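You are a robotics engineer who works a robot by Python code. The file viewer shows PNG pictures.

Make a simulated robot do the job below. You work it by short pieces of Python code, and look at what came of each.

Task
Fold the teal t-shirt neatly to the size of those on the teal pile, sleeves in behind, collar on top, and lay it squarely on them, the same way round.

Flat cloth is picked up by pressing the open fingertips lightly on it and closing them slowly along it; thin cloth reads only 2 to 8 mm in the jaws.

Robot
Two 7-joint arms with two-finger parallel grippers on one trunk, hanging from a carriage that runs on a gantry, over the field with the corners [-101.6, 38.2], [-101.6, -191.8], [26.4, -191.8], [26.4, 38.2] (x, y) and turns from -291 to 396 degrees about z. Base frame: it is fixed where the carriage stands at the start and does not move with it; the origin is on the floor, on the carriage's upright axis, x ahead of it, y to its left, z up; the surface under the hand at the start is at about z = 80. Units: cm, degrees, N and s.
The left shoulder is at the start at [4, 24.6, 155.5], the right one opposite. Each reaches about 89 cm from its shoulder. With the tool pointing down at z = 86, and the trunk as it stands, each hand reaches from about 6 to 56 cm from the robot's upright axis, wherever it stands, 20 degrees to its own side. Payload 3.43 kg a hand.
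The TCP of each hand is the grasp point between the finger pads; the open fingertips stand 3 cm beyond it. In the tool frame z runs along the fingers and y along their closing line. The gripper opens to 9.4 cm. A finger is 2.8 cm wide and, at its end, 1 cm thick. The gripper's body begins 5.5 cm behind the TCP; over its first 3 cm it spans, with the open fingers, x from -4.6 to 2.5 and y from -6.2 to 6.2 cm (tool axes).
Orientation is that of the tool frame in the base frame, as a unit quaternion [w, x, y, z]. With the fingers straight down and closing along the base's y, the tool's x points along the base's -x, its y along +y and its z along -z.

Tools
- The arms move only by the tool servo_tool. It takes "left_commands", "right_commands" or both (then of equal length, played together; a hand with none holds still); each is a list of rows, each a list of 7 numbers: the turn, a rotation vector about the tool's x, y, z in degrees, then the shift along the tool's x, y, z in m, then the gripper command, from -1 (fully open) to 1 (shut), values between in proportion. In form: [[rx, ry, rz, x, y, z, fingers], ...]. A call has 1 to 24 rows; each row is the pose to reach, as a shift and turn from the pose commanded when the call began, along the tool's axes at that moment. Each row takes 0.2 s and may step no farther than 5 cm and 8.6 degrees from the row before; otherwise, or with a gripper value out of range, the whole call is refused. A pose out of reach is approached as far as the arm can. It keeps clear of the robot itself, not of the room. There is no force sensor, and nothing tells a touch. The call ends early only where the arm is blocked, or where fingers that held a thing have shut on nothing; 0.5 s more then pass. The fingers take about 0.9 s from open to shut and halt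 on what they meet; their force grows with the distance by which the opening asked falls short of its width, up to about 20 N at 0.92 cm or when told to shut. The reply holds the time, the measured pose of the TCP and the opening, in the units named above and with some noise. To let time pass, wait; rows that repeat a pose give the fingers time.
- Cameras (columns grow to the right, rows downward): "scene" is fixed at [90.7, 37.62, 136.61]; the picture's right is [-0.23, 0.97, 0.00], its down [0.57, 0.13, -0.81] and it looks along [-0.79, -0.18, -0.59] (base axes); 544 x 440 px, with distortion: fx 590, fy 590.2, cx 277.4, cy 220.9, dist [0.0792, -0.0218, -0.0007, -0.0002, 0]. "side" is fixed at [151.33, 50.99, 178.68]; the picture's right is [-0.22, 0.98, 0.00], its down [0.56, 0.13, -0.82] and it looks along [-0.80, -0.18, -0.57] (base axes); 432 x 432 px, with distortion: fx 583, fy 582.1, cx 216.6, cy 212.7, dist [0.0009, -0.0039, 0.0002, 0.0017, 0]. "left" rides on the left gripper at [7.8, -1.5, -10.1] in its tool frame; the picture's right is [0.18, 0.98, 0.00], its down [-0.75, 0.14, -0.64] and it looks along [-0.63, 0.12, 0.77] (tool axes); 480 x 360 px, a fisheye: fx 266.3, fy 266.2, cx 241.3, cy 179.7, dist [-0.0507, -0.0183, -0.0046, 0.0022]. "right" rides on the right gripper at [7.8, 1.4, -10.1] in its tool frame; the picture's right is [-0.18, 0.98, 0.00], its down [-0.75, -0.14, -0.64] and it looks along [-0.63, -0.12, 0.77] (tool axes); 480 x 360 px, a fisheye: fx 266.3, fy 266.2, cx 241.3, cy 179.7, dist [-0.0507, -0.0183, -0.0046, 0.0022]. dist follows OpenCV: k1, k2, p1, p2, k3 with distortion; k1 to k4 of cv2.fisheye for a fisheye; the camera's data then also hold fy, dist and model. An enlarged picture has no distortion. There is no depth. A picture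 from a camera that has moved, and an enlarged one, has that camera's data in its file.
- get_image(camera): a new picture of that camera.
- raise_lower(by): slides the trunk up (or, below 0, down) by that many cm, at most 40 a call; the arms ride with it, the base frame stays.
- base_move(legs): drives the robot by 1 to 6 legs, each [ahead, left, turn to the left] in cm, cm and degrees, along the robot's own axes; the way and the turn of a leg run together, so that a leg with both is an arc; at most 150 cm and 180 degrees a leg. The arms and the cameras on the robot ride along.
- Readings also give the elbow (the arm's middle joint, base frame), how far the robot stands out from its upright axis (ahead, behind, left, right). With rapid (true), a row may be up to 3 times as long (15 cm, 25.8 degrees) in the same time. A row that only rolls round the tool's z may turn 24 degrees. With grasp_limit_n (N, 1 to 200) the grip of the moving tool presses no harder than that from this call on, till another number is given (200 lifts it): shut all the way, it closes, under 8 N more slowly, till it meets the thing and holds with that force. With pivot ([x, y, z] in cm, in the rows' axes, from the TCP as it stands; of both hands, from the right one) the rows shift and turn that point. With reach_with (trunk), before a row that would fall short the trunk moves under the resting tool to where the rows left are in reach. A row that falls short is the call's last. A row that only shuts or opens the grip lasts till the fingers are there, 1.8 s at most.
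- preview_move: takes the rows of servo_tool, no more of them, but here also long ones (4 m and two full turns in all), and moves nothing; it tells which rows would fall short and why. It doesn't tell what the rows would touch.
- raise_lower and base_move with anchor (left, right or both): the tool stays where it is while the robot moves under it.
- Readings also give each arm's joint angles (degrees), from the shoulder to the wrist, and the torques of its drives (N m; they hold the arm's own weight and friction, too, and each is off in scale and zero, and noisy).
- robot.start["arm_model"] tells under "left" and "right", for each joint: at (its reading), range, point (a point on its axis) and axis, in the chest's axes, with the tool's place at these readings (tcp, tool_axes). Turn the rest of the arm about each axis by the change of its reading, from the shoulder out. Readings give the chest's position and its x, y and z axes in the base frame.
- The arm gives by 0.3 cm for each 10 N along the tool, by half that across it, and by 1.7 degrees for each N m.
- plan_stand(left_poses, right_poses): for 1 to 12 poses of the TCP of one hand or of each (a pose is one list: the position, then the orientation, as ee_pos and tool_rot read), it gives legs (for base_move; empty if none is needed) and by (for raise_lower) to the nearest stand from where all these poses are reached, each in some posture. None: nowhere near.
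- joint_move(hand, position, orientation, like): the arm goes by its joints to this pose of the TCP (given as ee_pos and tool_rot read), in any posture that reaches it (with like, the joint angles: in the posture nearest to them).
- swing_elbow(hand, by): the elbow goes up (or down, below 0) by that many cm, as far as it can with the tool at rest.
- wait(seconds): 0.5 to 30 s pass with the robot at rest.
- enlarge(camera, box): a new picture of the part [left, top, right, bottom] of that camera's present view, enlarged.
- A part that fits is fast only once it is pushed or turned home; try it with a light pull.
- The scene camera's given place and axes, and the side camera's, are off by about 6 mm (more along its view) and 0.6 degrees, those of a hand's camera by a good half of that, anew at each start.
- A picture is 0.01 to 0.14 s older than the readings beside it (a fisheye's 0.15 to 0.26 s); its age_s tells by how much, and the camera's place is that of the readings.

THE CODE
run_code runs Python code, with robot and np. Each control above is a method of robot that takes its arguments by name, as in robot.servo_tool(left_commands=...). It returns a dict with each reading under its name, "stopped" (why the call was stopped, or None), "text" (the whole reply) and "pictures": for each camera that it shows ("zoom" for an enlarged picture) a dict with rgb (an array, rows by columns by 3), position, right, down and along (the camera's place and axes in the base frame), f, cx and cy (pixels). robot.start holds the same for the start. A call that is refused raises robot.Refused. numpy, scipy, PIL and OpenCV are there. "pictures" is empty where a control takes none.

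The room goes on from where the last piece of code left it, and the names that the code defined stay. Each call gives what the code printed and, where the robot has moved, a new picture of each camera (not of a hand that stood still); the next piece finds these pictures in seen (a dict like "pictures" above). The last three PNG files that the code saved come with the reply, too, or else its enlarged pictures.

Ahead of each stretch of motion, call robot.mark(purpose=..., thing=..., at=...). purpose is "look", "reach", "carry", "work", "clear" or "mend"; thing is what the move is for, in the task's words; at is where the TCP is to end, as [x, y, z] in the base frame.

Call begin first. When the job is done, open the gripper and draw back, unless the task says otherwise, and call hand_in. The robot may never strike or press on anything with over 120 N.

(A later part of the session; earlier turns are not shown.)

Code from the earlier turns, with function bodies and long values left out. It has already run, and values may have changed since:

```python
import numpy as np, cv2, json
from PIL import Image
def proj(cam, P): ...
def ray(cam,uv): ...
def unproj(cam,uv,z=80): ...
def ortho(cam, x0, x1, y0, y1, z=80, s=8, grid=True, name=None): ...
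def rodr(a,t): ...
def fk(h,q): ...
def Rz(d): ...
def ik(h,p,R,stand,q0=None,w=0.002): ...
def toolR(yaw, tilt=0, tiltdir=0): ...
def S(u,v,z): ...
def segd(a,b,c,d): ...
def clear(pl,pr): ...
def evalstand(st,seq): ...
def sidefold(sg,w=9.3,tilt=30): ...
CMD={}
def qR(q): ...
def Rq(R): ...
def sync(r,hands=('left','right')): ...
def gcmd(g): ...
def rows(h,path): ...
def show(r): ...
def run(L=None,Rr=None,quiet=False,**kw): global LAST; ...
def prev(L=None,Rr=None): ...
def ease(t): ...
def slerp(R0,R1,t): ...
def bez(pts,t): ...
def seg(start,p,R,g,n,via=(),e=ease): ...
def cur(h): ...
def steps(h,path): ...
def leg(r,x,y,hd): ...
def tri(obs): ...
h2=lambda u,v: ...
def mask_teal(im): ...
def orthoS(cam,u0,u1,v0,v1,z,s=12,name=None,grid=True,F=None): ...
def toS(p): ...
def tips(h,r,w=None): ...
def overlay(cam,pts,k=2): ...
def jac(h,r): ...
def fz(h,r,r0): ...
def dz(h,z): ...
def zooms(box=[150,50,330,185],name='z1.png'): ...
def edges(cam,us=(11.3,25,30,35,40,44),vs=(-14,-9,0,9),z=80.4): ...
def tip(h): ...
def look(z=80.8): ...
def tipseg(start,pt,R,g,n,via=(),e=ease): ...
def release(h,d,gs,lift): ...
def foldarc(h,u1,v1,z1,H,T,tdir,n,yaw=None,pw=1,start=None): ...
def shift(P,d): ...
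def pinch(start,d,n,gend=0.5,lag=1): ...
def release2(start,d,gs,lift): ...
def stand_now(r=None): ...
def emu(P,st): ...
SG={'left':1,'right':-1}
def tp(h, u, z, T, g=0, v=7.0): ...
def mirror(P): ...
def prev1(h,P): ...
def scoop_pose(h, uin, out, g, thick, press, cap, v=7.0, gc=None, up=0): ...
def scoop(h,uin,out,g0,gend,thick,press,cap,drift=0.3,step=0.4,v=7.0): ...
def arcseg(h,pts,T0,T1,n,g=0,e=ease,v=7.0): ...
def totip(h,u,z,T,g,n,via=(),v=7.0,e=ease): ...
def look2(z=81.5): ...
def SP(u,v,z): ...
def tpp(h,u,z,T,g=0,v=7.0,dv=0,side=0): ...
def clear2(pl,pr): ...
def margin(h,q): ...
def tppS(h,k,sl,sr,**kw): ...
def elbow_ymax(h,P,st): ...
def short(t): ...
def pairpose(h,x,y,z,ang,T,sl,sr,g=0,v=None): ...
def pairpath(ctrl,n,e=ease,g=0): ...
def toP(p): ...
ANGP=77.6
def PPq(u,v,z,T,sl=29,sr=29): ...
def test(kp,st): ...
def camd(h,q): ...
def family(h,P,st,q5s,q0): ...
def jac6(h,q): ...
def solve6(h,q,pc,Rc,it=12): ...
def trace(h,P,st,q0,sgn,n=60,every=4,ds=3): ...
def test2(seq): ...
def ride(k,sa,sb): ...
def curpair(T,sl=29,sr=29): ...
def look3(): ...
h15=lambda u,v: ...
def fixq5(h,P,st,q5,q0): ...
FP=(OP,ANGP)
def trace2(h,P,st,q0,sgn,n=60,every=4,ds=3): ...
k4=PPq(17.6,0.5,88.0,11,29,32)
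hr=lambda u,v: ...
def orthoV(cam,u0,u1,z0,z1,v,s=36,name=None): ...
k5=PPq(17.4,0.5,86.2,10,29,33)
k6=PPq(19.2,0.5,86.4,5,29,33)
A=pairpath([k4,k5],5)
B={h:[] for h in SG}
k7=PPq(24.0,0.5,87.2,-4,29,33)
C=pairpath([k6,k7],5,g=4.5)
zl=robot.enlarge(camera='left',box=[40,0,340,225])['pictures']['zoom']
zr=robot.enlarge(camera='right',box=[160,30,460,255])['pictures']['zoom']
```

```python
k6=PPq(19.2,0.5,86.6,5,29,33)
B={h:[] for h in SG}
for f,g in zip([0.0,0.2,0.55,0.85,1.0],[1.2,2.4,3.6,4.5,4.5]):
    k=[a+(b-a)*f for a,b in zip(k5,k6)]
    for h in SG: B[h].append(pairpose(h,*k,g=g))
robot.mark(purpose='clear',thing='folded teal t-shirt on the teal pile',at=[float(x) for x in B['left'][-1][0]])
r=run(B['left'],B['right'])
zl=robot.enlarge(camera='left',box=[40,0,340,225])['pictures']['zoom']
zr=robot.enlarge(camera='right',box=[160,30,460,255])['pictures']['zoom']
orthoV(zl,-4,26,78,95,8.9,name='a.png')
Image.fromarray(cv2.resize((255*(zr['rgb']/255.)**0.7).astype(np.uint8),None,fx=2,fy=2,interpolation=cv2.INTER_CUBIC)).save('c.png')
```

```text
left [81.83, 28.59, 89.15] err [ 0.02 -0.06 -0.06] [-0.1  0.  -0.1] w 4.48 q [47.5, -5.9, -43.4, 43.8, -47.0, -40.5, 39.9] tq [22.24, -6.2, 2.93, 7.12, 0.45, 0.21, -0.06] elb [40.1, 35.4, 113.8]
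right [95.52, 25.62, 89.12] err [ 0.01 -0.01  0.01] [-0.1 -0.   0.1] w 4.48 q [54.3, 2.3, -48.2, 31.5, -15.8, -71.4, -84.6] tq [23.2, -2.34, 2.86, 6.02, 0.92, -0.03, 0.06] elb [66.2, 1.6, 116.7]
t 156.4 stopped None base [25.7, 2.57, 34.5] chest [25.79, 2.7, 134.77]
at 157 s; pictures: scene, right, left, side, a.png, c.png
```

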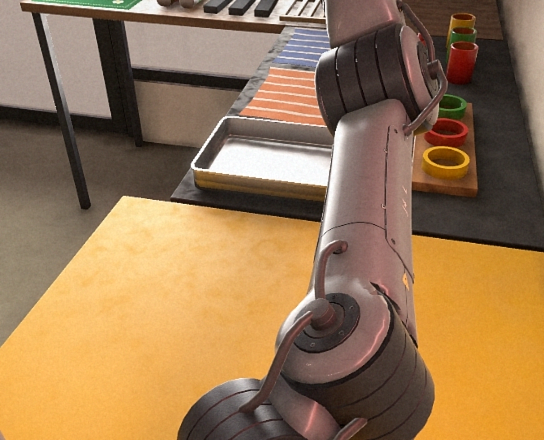

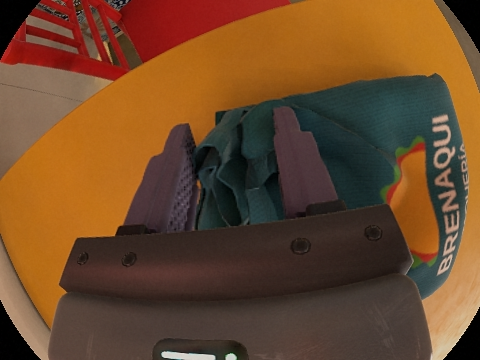

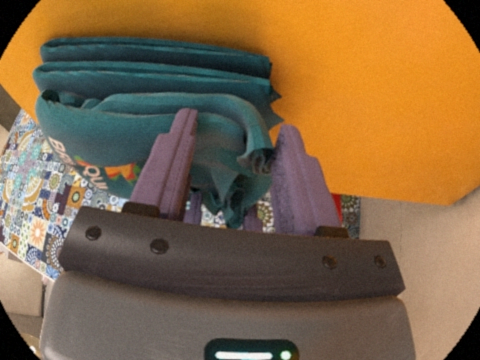

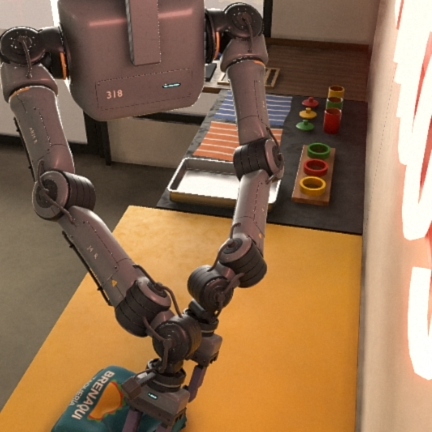

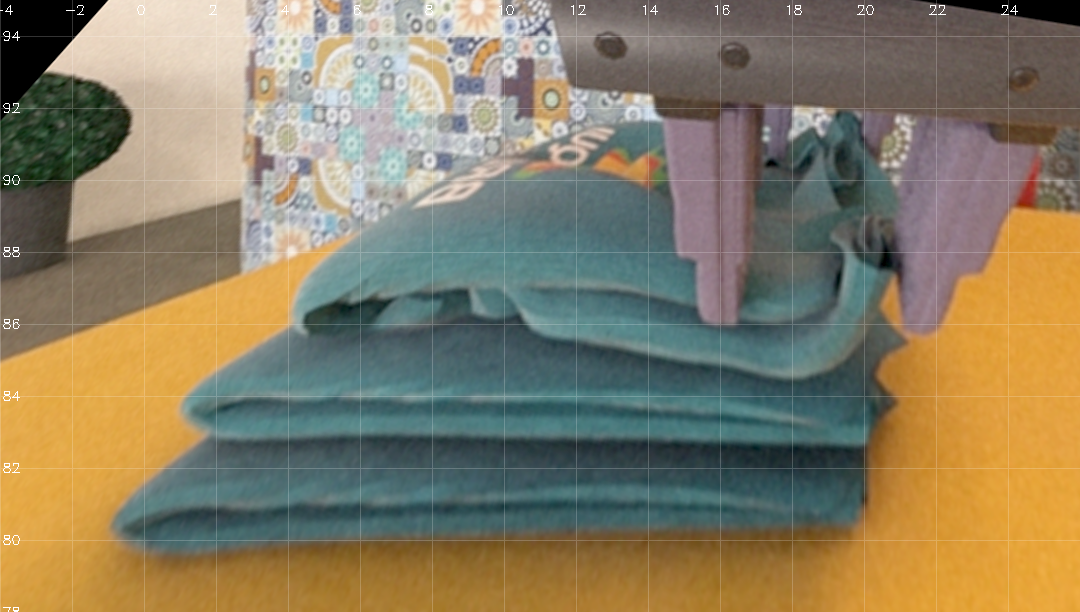

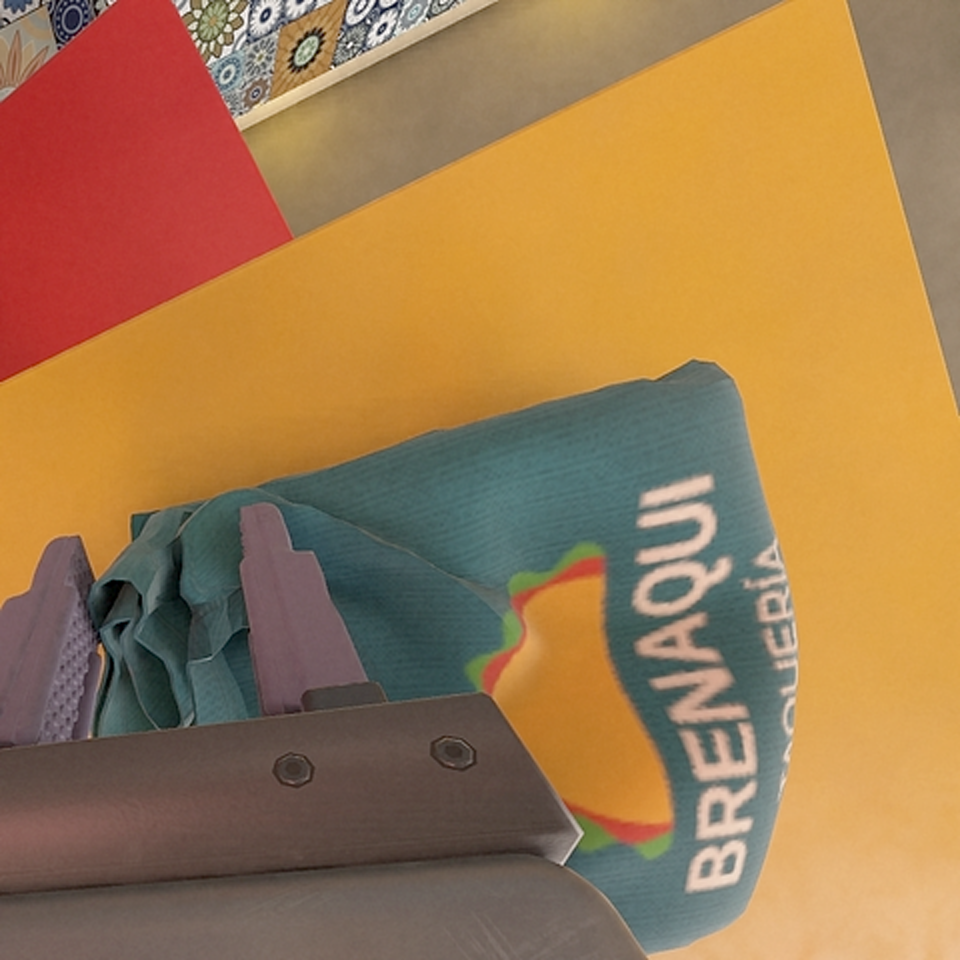

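```python
k7=PPq(22.6,0.5,86.9,-3,29,33)
C=pairpath([k6,k7],6,g=6.0)
prev(C['left'],C['right'])
robot.mark(purpose='work',thing='smooth the collar end of the teal t-shirt flat',at=[float(x) for x in C['left'][-1][0]])
r=run(C['left'],C['right'])
zl=robot.enlarge(camera='left',box=[20,0,320,225])['pictures']['zoom']
zr=robot.enlarge(camera='right',box=[180,30,480,255])['pictures']['zoom']
orthoV(zl,-4,28,78,95,8.9,name='a.png')
Image.fromarray(cv2.resize((255*(zr['rgb']/255.)**0.7).astype(np.uint8),None,fx=2,fy=2,interpolation=cv2.INTER_CUBIC)).save('c.png')
```

```text
every row is in reach
left [82.5, 31.49, 89.46] err [ 0.05 -0.07 -0.06] [-0.1  0.1 -0. ] w 5.98 q [47.7, -4.0, -47.5, 47.0, -40.7, -44.3, 40.0] tq [21.99, -4.94, 3.47, 7.15, 0.56, 0.09, -0.07] elb [39.6, 36.2, 113.7]
right [96.16, 28.59, 89.48] err [0.02 0.04 0.07] [-0.2  0.  -0.2] w 5.98 q [55.1, 1.6, -48.5, 30.2, -14.8, -63.5, -85.4] tq [22.66, -1.34, 2.57, 6.53, 1.01, 0.04, 0.08] elb [66.1, 2.1, 117.1]
t 158.2 stopped None base [25.7, 2.57, 34.5] chest [25.8, 2.71, 134.77]
at 158 s; pictures: scene, right, left, side, a.png, c.png
```

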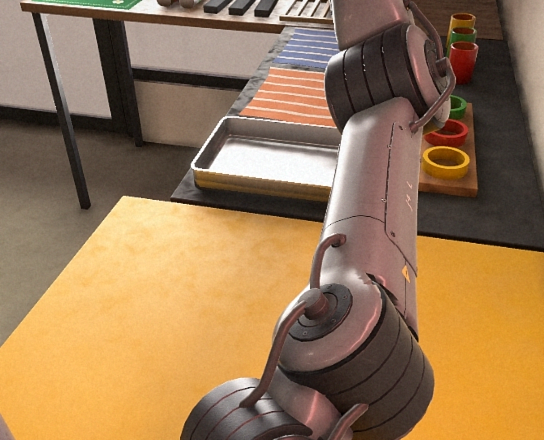

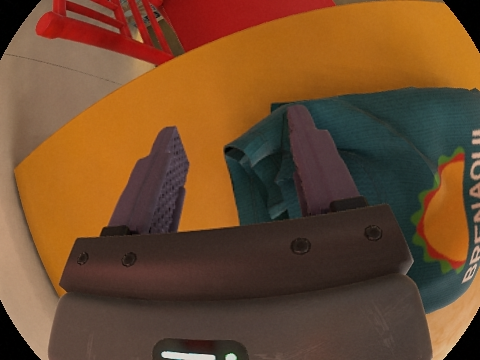

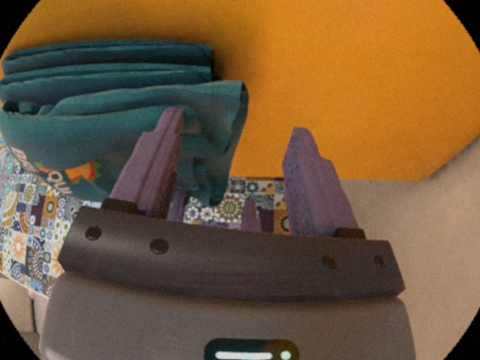

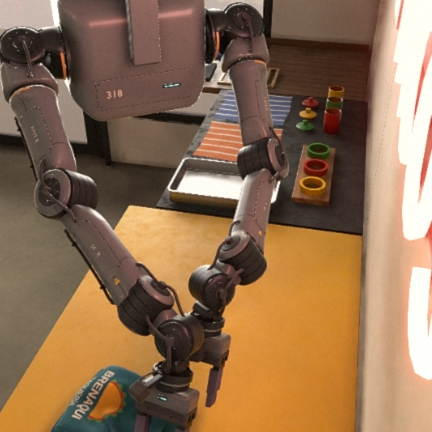

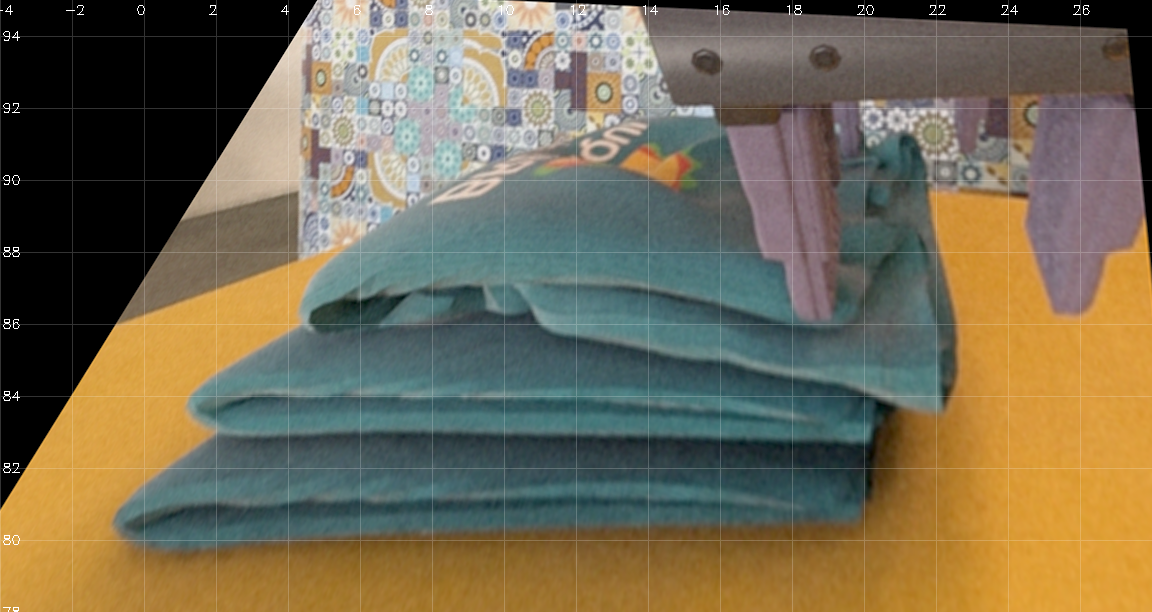

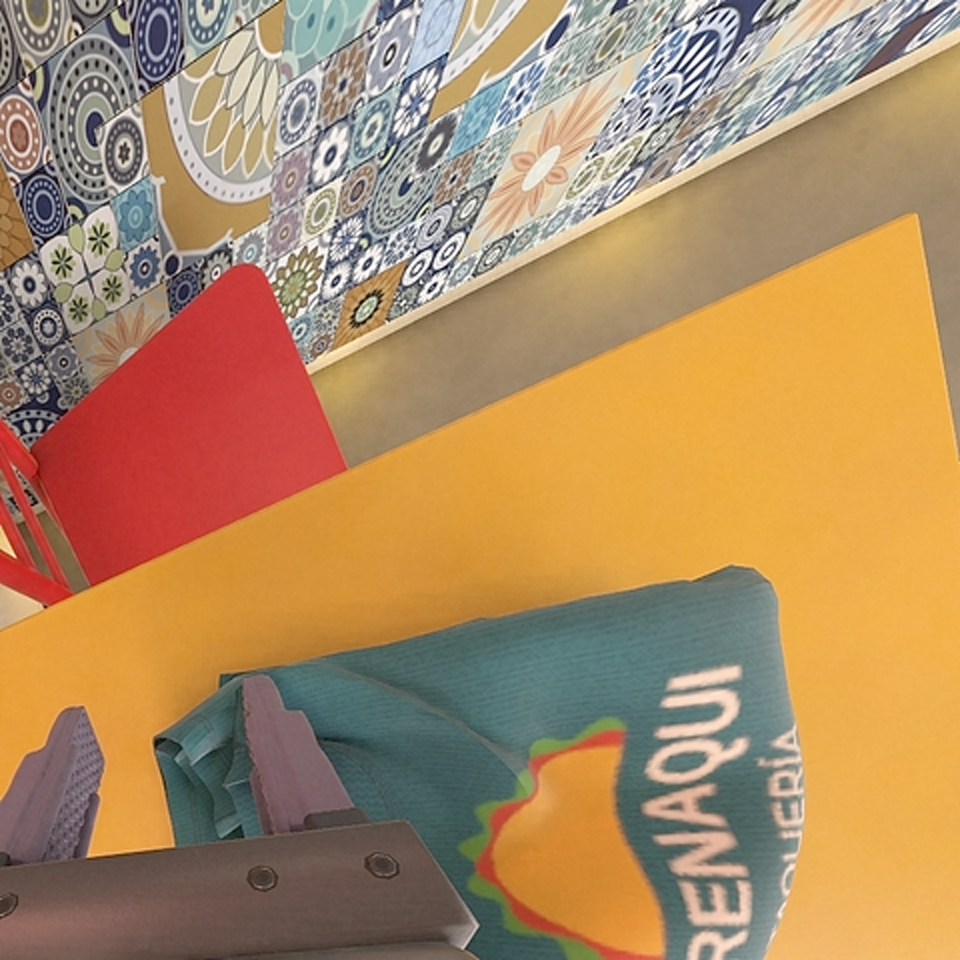

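```python
k8=PPq(26.0,0.5,86.6,-10,29,33)
k9=PPq(27.0,0.5,90.0,-10,29,33)
C=pairpath([k7,k8],6,g=6.0)
prev(C['left'],C['right'])
D=pairpath([k7,k8,k8,k9],10,g=6.0)
prev(D['left'],D['right'])
for h in SG: print([np.round(np.r_[toP(p+3*R[:,2]),(p+3*R[:,2])[2]],1).tolist() for p,R,g in D[h]])
```

```text
every row is in reach
every row is in reach
[[23.2, 7.6, 86.8], [23.9, 7.6, 86.8], [24.6, 7.6, 86.8], [25.2, 7.6, 86.9], [25.7, 7.6, 87.1], [26.1, 7.6, 87.4], [26.4, 7.6, 88.0], [26.6, 7.6, 88.7], [26.8, 7.6, 89.4], [27.0, 7.6, 90.0]]
[[23.2, -6.6, 86.8], [23.9, -6.6, 86.8], [24.6, -6.6, 86.8], [25.2, -6.6, 86.9], [25.7, -6.6, 87.1], [26.1, -6.6, 87.4], [26.4, -6.6, 88.0], [26.6, -6.6, 88.7], [26.8, -6.6, 89.4], [27.0, -6.6, 90.0]]
at 158 s; pictures: scene, side
```

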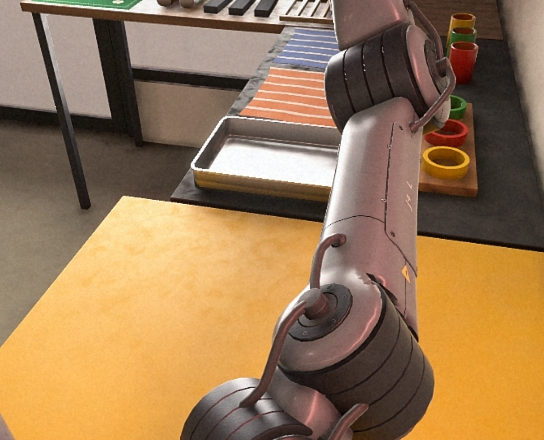

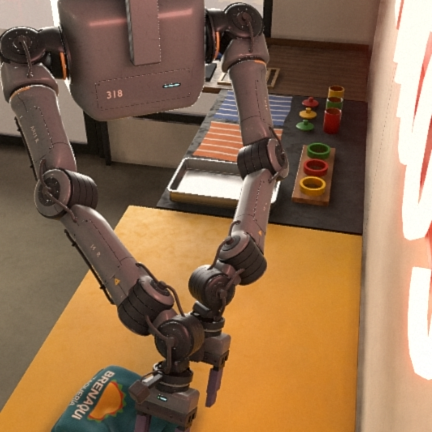

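```python
robot.mark(purpose='work',thing='smooth the collar end of the teal t-shirt flat',at=[float(x) for x in C['left'][-1][0]])
r=run(C['left'],C['right'])
zl=robot.enlarge(camera='left',box=[0,0,300,225])['pictures']['zoom']
zr=robot.enlarge(camera='right',box=[180,30,480,255])['pictures']['zoom']
orthoV(zl,-4,28,78,95,8.9,name='a.png')
Image.fromarray(cv2.resize((255*(zr['rgb']/255.)**0.7).astype(np.uint8),None,fx=2,fy=2,interpolation=cv2.INTER_CUBIC)).save('c.png')
```

```text
left [83.06, 34.45, 89.13] err [-0.06 -0.07 -0.05] [ 0.  -0.2 -0.1] w 5.98 q [48.4, -2.5, -52.0, 47.2, -33.4, -45.8, 38.7] tq [21.94, -5.09, 3.76, 7.17, 0.75, 0.11, -0.07] elb [39.4, 37.0, 113.8]
right [96.83, 31.4, 89.02] err [ 0.01 -0.11 -0.06] [ 0.1 -0.1 -0.1] w 5.98 q [57.4, -1.9, -48.8, 21.9, -11.6, -52.1, -87.7] tq [23.4, -2.01, 1.81, 6.46, 1.06, 0.27, 0.12] elb [65.4, 4.1, 118.3]
t 159.9 stopped None base [25.7, 2.57, 34.5] chest [25.79, 2.68, 134.77]
at 160 s; pictures: scene, right, left, side, a.png, c.png
```

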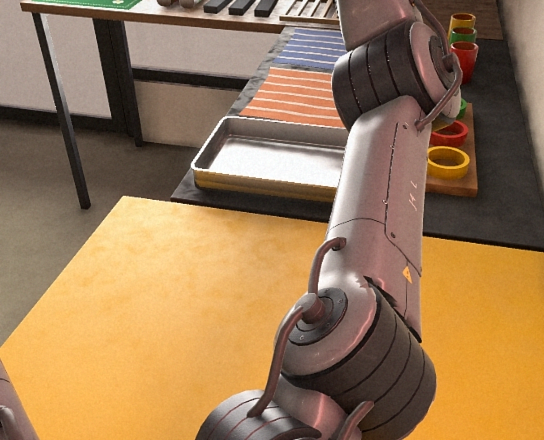

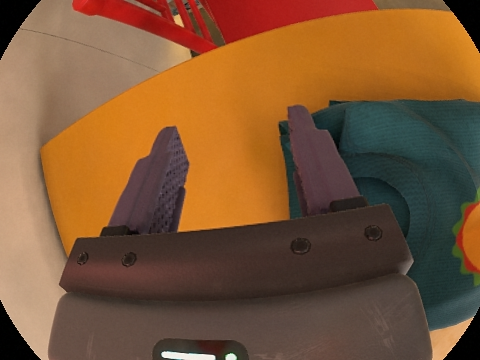

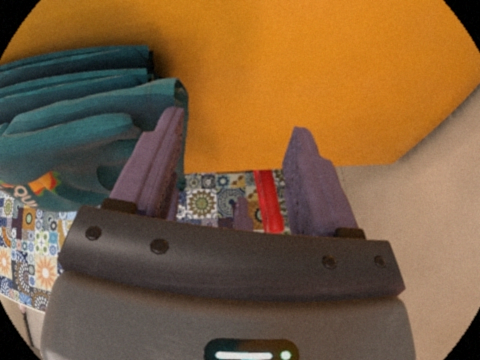

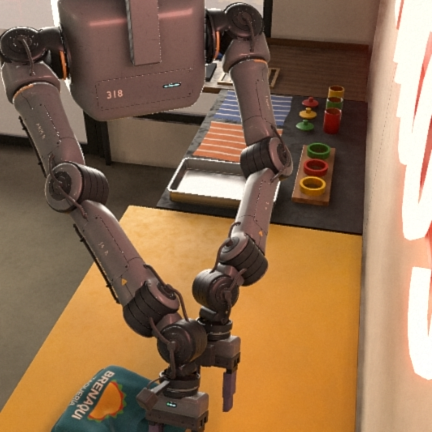

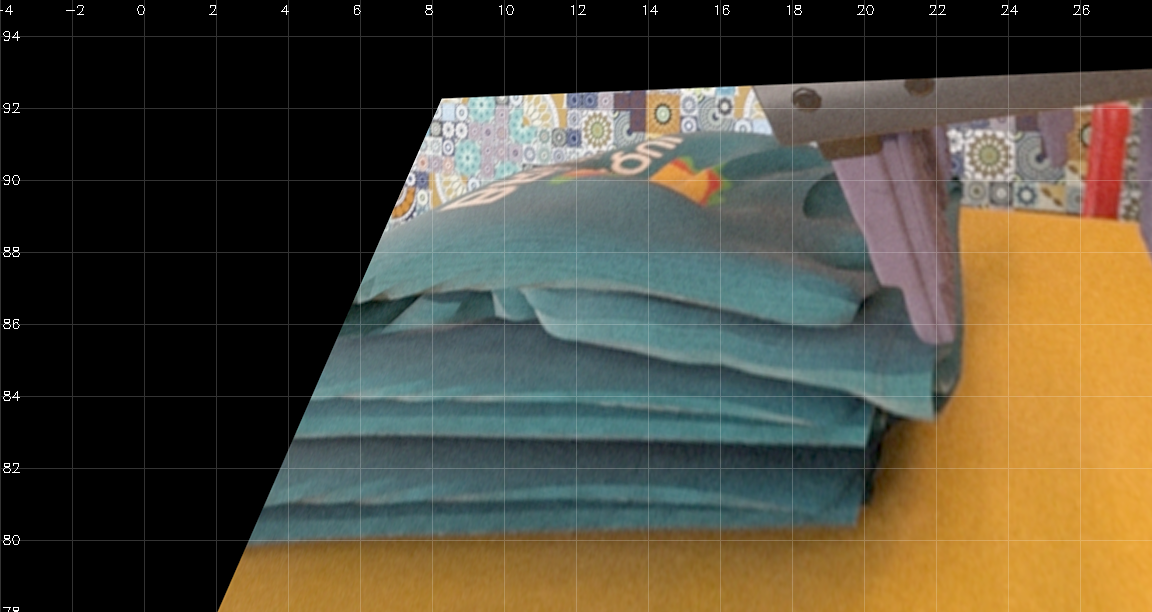

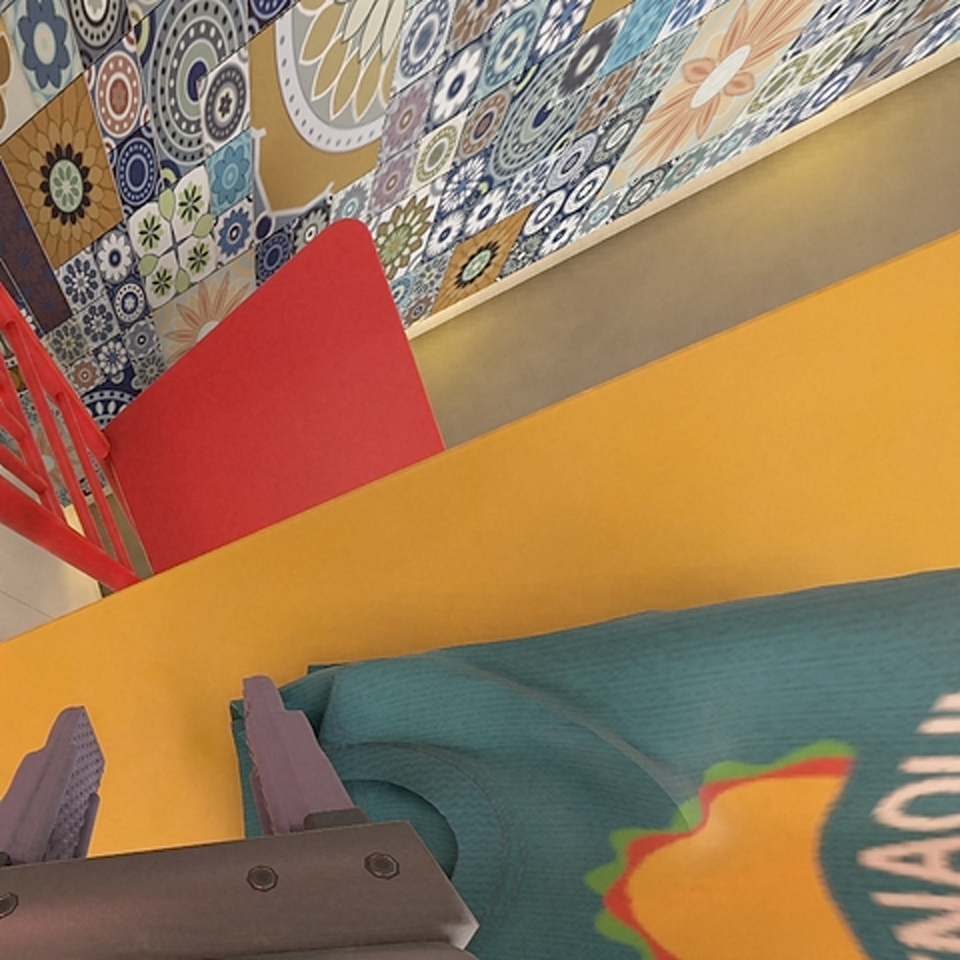

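```python
zs=robot.enlarge(camera='side',box=[35,332,185,432])['pictures']['zoom']
print(zs['rgb'].shape)
Image.fromarray(cv2.resize(zs['rgb'],None,fx=2,fy=2,interpolation=cv2.INTER_CUBIC)).save('a.png')
zr2=robot.enlarge(camera='right',box=[330,90,480,330])['pictures']['zoom']
print(zr2['rgb'].shape)
Image.fromarray(cv2.resize((255*(zr2['rgb']/255.)**0.7).astype(np.uint8),None,fx=2,fy=2,interpolation=cv2.INTER_CUBIC)).save('b.png')
```

```text
(432, 432, 3)
(480, 480, 3)
at 160 s; pictures: a.png, b.png
```

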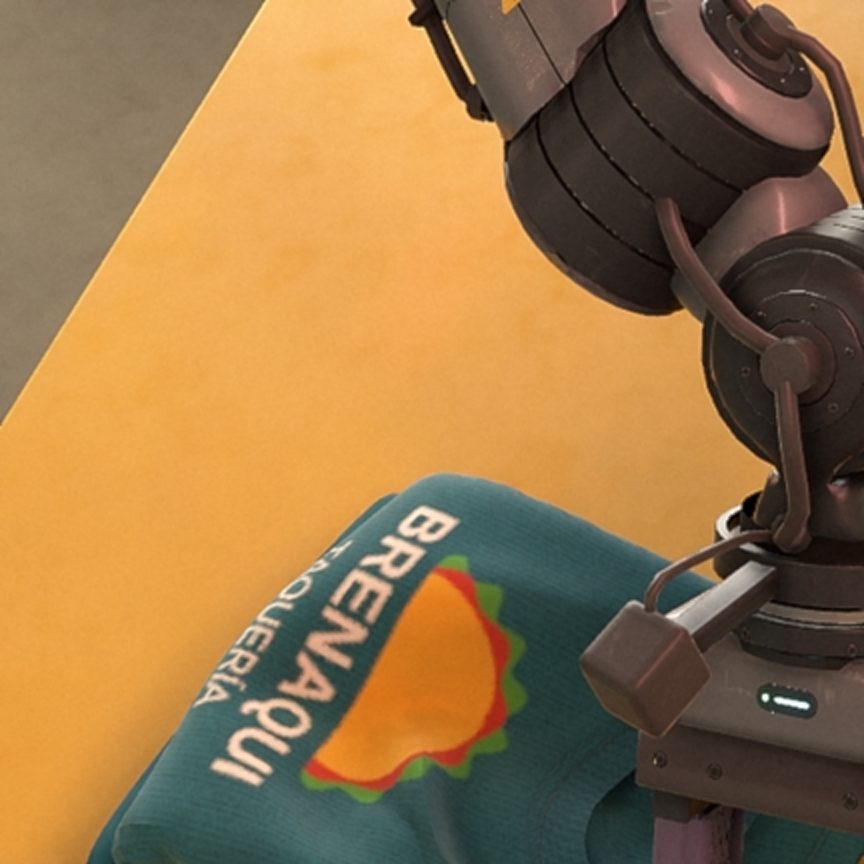

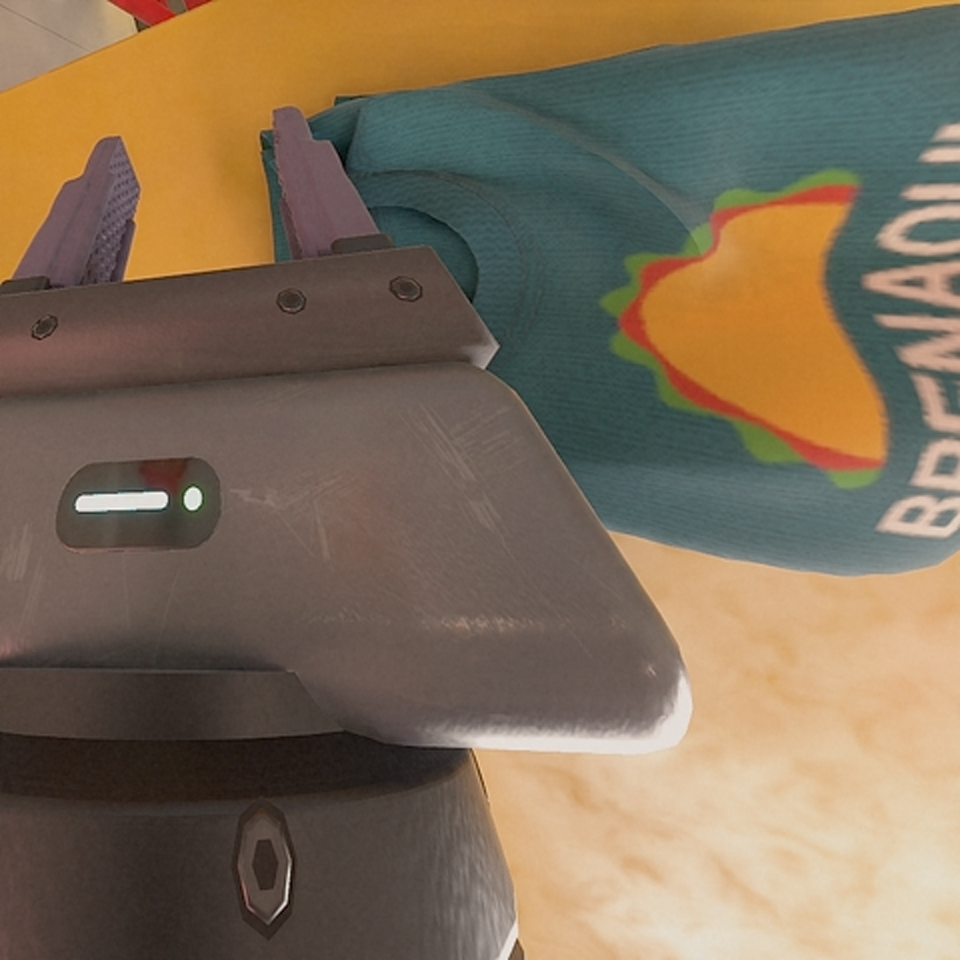

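```python
pts={'Btop':((459,521),(877,530)),'taco near':((437,569),(884,460)),'taco far':((313,758),(851,203)),'taco peak':((526,682),(598,303)),'taco peak2':((526,646),(610,345))}
for n,(a,b) in pts.items():
    res=tri([(zs,np.array(a)/2),(zr2,np.array(b)/2)])
    p=res[0] if isinstance(res,tuple) else res
    print(n,np.round(toP(p),2),np.round(p[2],2),res[1] if isinstance(res,tuple) else '')
```

```text
Btop [6.43 5.47] 88.37 [0.06, 0.06]
taco near [7.25 2.94] 89.0 [0.17, 0.17]
taco far [ 7.02 -3.89] 87.47 [0.08, 0.08]
taco peak [14.09 -1.45] 90.98 [0.92, 0.92]
taco peak2 [11.69  1.42] 87.9 [0.98, 0.98]
at 160 s; pictures: none, as the robot has not moved
```

```python
def hp(h,u,v,z,T,s,g,ang=ANGP): return pairpose(h,*SP(u,v,z),ang,T,s,s,g=g,v=0)
def hpath(h,ctrl,n,g,e=ease):
    return [hp(h,*bez(ctrl,e(i/n)),g) for i in range(1,n+1)]
l0=[26,7.6,86.6,-10,29]; r0=[26,-6.6,86.6,-10,33]
print(hp('left',*l0,6)[0],CMD['left'][0],hp('right',*r0,6)[0],CMD['right'][0])
l1=[18,18,90,0,29]; r1=[5.5,0,96,0,10]
Lp=hpath('left',[l0,[27,9,91.5,-10,29],[25,18,91,-5,29],l1],14,9.0)
Rp=hpath('right',[r0,[27,-6.6,95,-10,33],[18,-5,97,-5,22],r1],14,3.0)
for i in range(3): Lp[i]=(Lp[i][0],Lp[i][1],6.0); Rp[i]=(Rp[i][0],Rp[i][1],6.0)
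for P_ in (Lp,Rp): print([np.round(np.r_[toP(p+3*R[:,2]),(p+3*R[:,2])[2]],1).tolist() for p,R,g in P_])
print(steps('left',Lp),steps('right',Rp))
prev(Lp,Rp)
```

```text
[83.12153035 34.51933306 89.18399681] [83.12153035 34.51933306 89.18399681] [96.81763873 31.50804834 89.07778783] [96.81763873 31.50804834 89.07778783]
[[26.1, 7.8, 87.2], [26.2, 8.2, 87.9], [26.2, 8.9, 88.6], [26.2, 9.7, 89.3], [26.0, 10.8, 89.8], [25.6, 12.0, 90.2], [25.0, 13.3, 90.5], [24.2, 14.6, 90.6], [23.3, 15.7, 90.6], [22.2, 16.7, 90.6], [21.1, 17.3, 90.4], [19.9, 17.8, 90.3], [18.9, 18.0, 90.1], [18.0, 18.0, 90.0]]
[[26.1, -6.6, 87.6], [26.0, -6.6, 88.9], [25.7, -6.5, 90.3], [25.1, -6.3, 91.6], [24.0, -6.0, 92.9], [22.6, -5.7, 94.0], [20.8, -5.2, 94.8], [18.7, -4.6, 95.5], [16.3, -3.9, 95.9], [13.9, -3.1, 96.2], [11.4, -2.2, 96.2], [9.1, -1.4, 96.2], [7.1, -0.6, 96.1], [5.5, 0.0, 96.0]]
(np.float64(1.46), np.float64(1.14)) (np.float64(2.52), np.float64(2.86))
every row is in reach
at 160 s; pictures: scene, side
```

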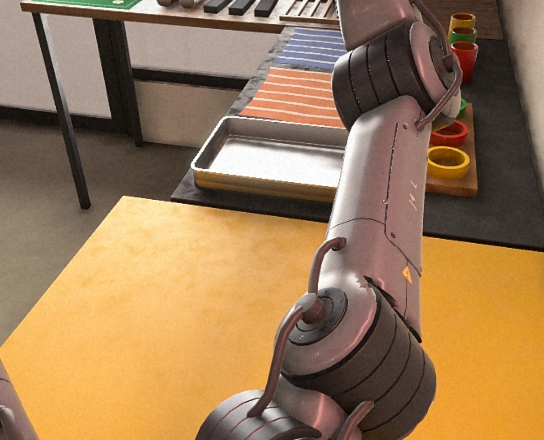

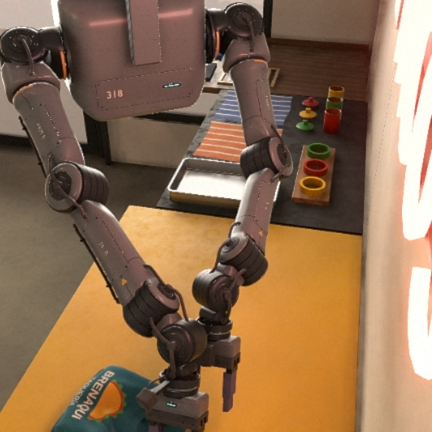

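```python
robot.mark(purpose='reach',thing='puffy fold end of the teal t-shirt, to pat it flat',at=[float(x) for x in Rp[-1][0]])
r=run(Lp,Rp)
def gam(im,g=0.7,f=2): return cv2.resize((255*(im/255.)**g).astype(np.uint8),None,fx=f,fy=f,interpolation=cv2.INTER_CUBIC)
zl=robot.enlarge(camera='left',box=[70,50,350,260])['pictures']['zoom']
zr=robot.enlarge(camera='right',box=[60,40,400,295])['pictures']['zoom']
zs=robot.enlarge(camera='side',box=[40,292,180,432])['pictures']['zoom']
Image.fromarray(gam(zl['rgb'])).save('a.png');Image.fromarray(gam(zr['rgb'])).save('b.png');Image.fromarray(gam(zs['rgb'],0.9)).save('c.png')
```

```text
left [71.29, 29.41, 92.57] err [-0.05 -0.04 -0.05] [ 0.  -0.3  0.2] w 8.96 q [32.2, 8.4, -40.3, 83.5, -60.8, -56.2, 58.0] tq [18.2, -3.18, 4.04, 7.07, 0.65, 0.13, -0.07] elb [30.2, 39.0, 107.5]
right [87.17, 13.2, 98.99] err [0.03 0.02 0.04] [ 0. -0. -0.] w 2.98 q [27.4, -5.6, 13.2, 87.7, -48.7, -112.6, -98.1] tq [17.47, 0.07, -2.32, 7.72, 0.17, 0.15, 0.11] elb [56.6, -3.0, 106.2]
t 163.2 stopped None base [25.7, 2.57, 34.5] chest [25.8, 2.71, 134.81]
at 163 s; pictures: scene, right, left, side, a.png, b.png, c.png
```

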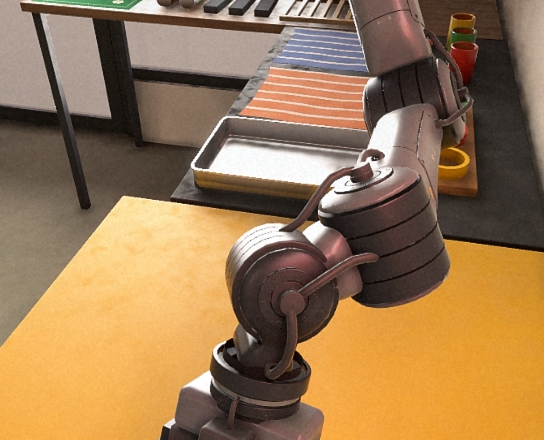

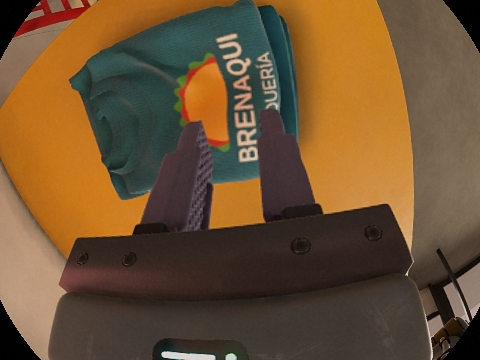

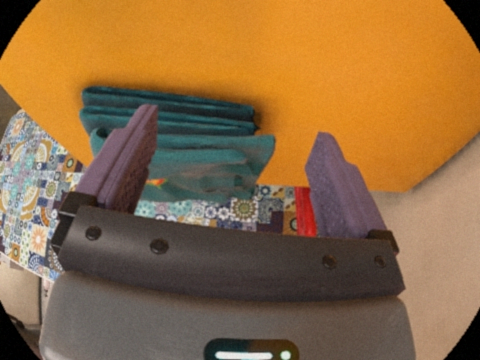

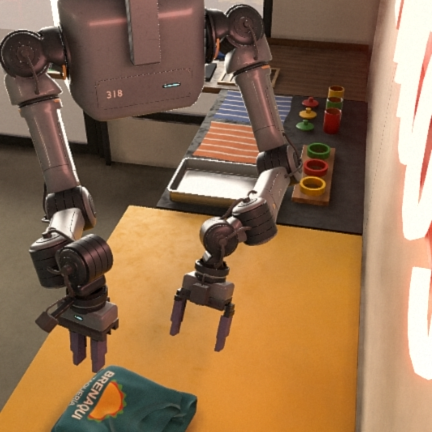

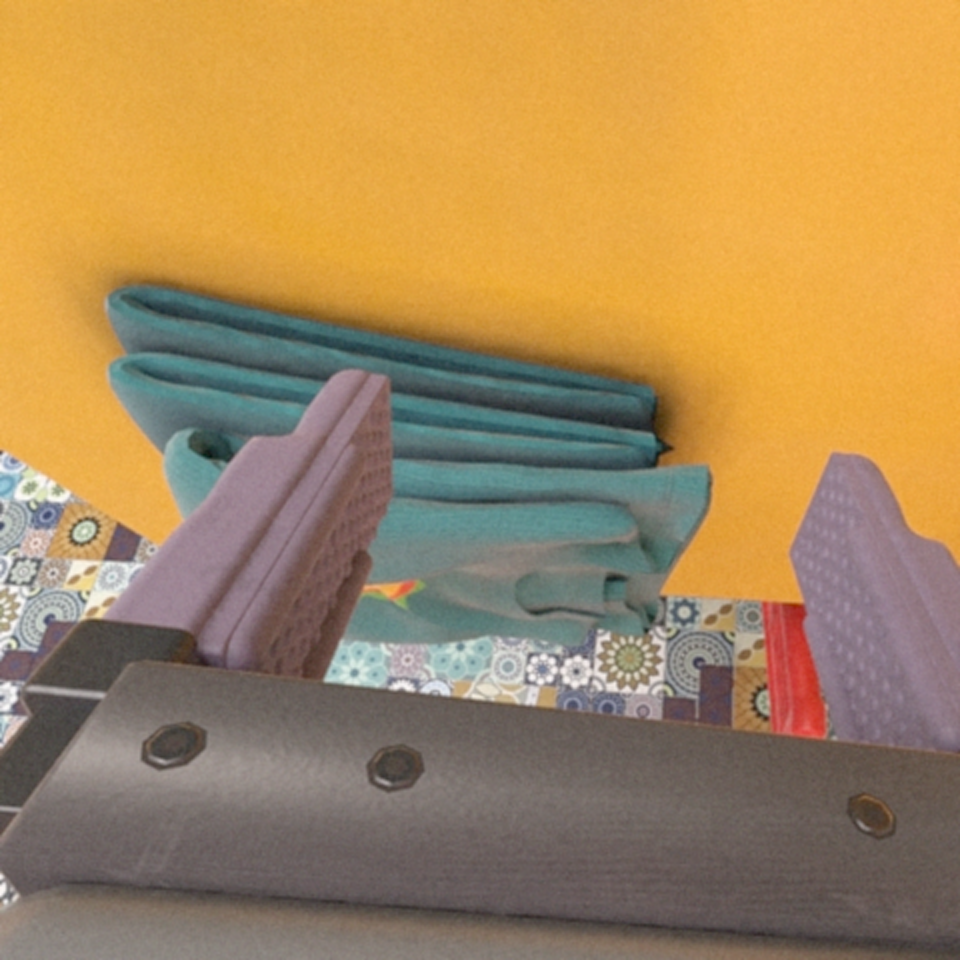

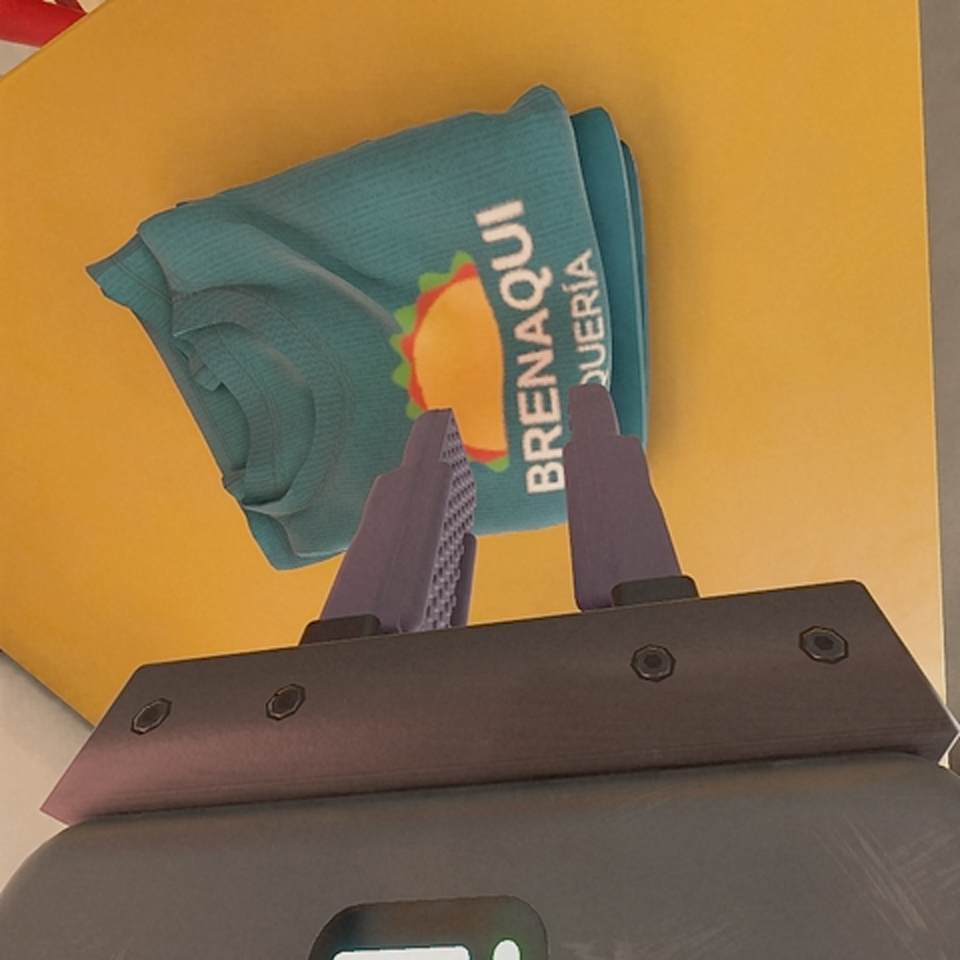

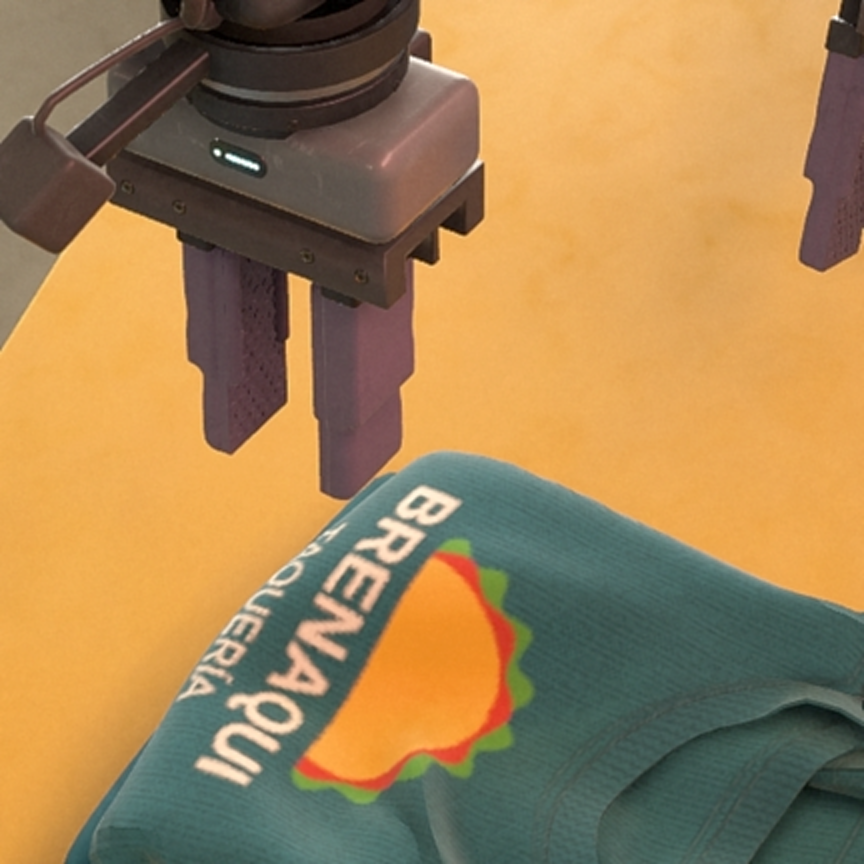

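```python
print(toP(zr['position']),zr['position'])
a=orthoS(zr,-5,28,-14,14,86,s=24,F=FP); b=orthoS(zr,-5,28,-14,14,83.3,s=24,F=FP)
Image.fromarray(gam(np.hstack([a,b]),0.7,1)).save('a.png')
orthoV(zl,-4,28,78,95,8.9,name='b.png')
pts={'Btop':((461,499),(528,490)),'Ibot':((195,765),(521,201)),'Itop':((244,784),(476,213)),'taco near':((437,552),(506,453)),'taco far':((304,762),(476,273)),'Abot':((178,696),(591,250)),'collar far':((600,838),(255,325))}
for n,(a,b) in pts.items():
    p,e=tri([(zs,np.array(a)/2),(zr,np.array(b)/2)])
    print(n,np.round(toP(p),2),np.round(p[2],2),e)
```

```text
[ 4.02727814 -5.34805289] [ 92.56  10.48 110.3 ]
Btop [6.77 4.95] 89.1 [0.18, 0.18]
Ibot [ 4.95 -6.19] 88.79 [0.03, 0.03]
Itop [ 6.6  -6.11] 88.76 [0.05, 0.05]
taco near [7.34 2.87] 89.31 [0.11, 0.11]
taco far [ 7.19 -4.19] 87.73 [0.05, 0.05]
Abot [ 2.72 -4.19] 88.3 [0.06, 0.06]
collar far [16.64 -3.56] 88.41 [0.53, 0.53]
at 163 s; pictures: a.png, b.png
```

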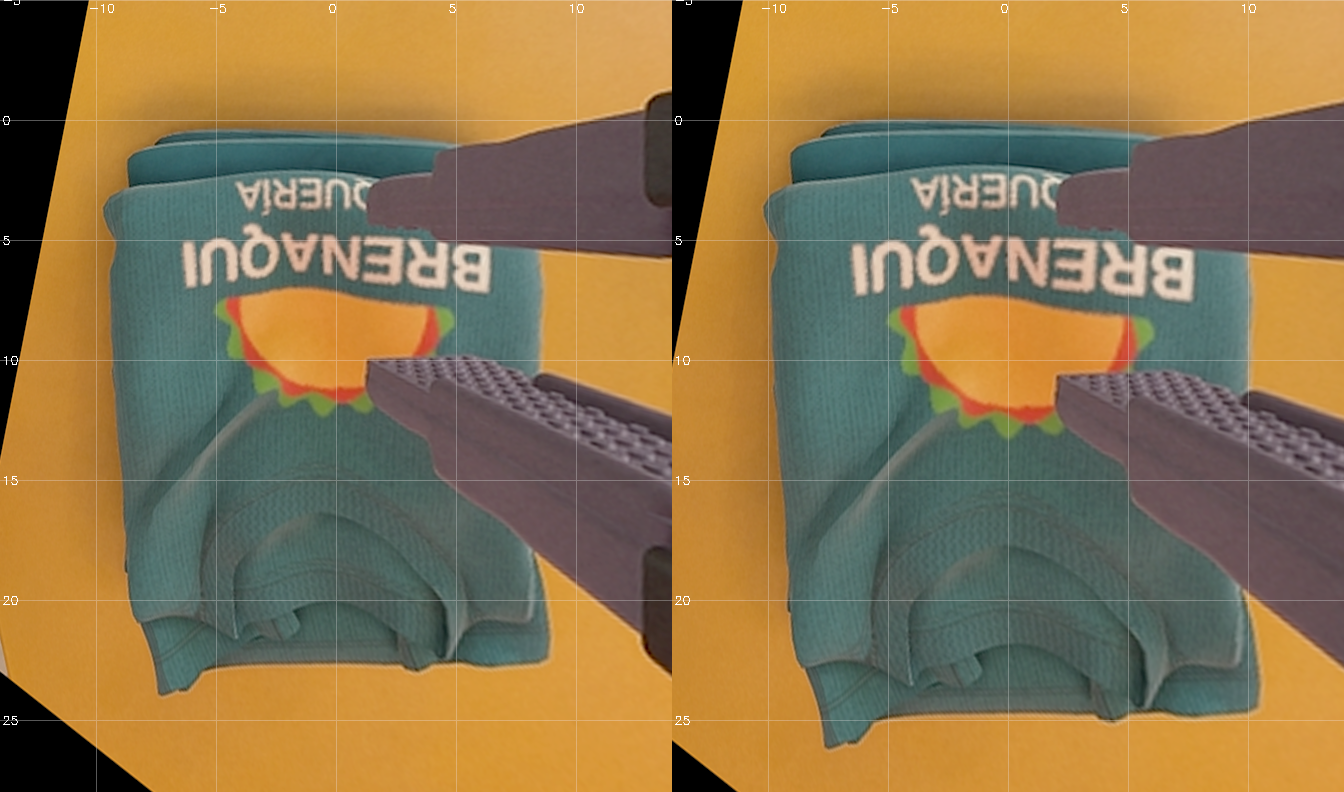

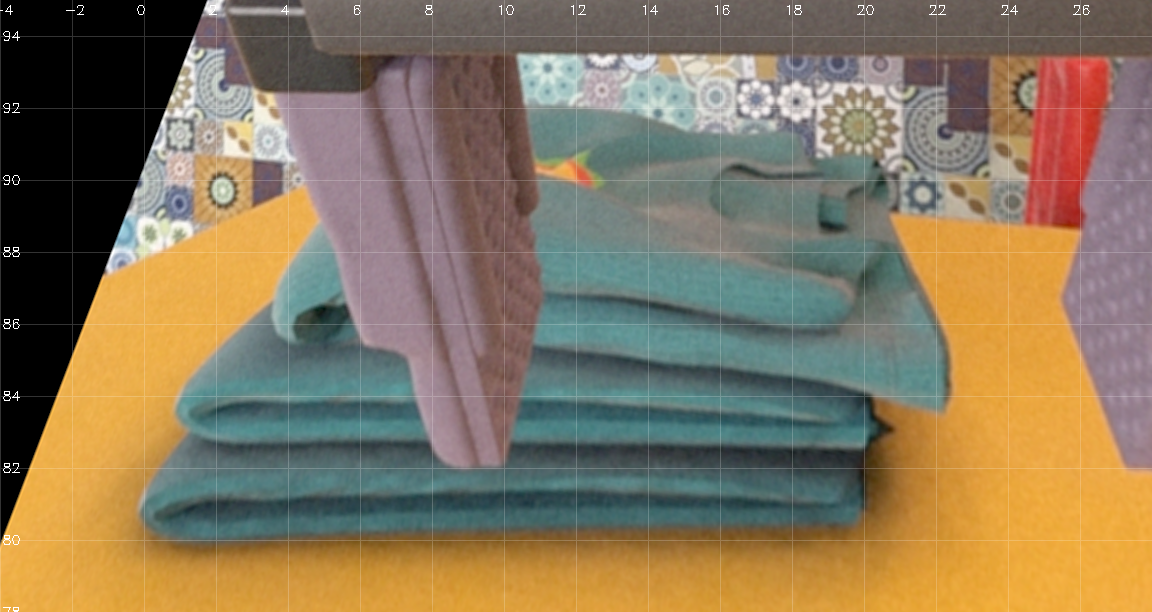

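```python
r2=[5.5,2.5,85.9,0,4]
Rp=hpath('right',[r1,[5.5,2.5,93,0,4],[5.5,2.5,89,0,4],r2],9,2.5)
prev(None,Rp)
robot.mark(purpose='work',thing='pat the fold end of the teal t-shirt flat',at=[float(x) for x in Rp[-1][0]])
r=run(None,Rp)
def looks():
    global zl,zr,zs
    zl=robot.enlarge(camera='left',box=[70,50,350,260])['pictures']['zoom']
    zr=robot.enlarge(camera='right',box=[60,10,400,265])['pictures']['zoom']
    zs=robot.enlarge(camera='side',box=[40,292,180,432])['pictures']['zoom']
    orthoV(zl,-4,28,78,95,8.9,name='a.png');Image.fromarray(gam(zr['rgb'])).save('b.png');Image.fromarray(gam(zs['rgb'],0.9)).save('c.png')
zl0,zr0,zs0=zl,zr,zs
looks()
```

```text
every row is in reach
left [71.3, 29.41, 92.58] err [-0.04 -0.04 -0.04] [ 0.  -0.3  0.2] w 8.96 q [32.2, 8.4, -40.3, 83.5, -60.8, -56.2, 58.0] tq [18.01, -3.41, 3.87, 7.04, 0.7, 0.06, -0.04] elb [30.2, 39.0, 107.5]
right [85.02, 13.62, 88.89] err [ 0.01 -0.03 -0.  ] [-0.  -0.1 -0.1] w 2.46 q [23.0, -1.1, 8.5, 77.0, -47.6, -99.5, -93.8] tq [15.52, 0.43, -0.78, 7.85, 0.07, 0.19, 0.11] elb [56.1, -6.2, 104.8]
t 165.4 stopped None base [25.7, 2.57, 34.5] chest [25.8, 2.69, 134.81]
at 165 s; pictures: scene, right, side, a.png, b.png, c.png
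```

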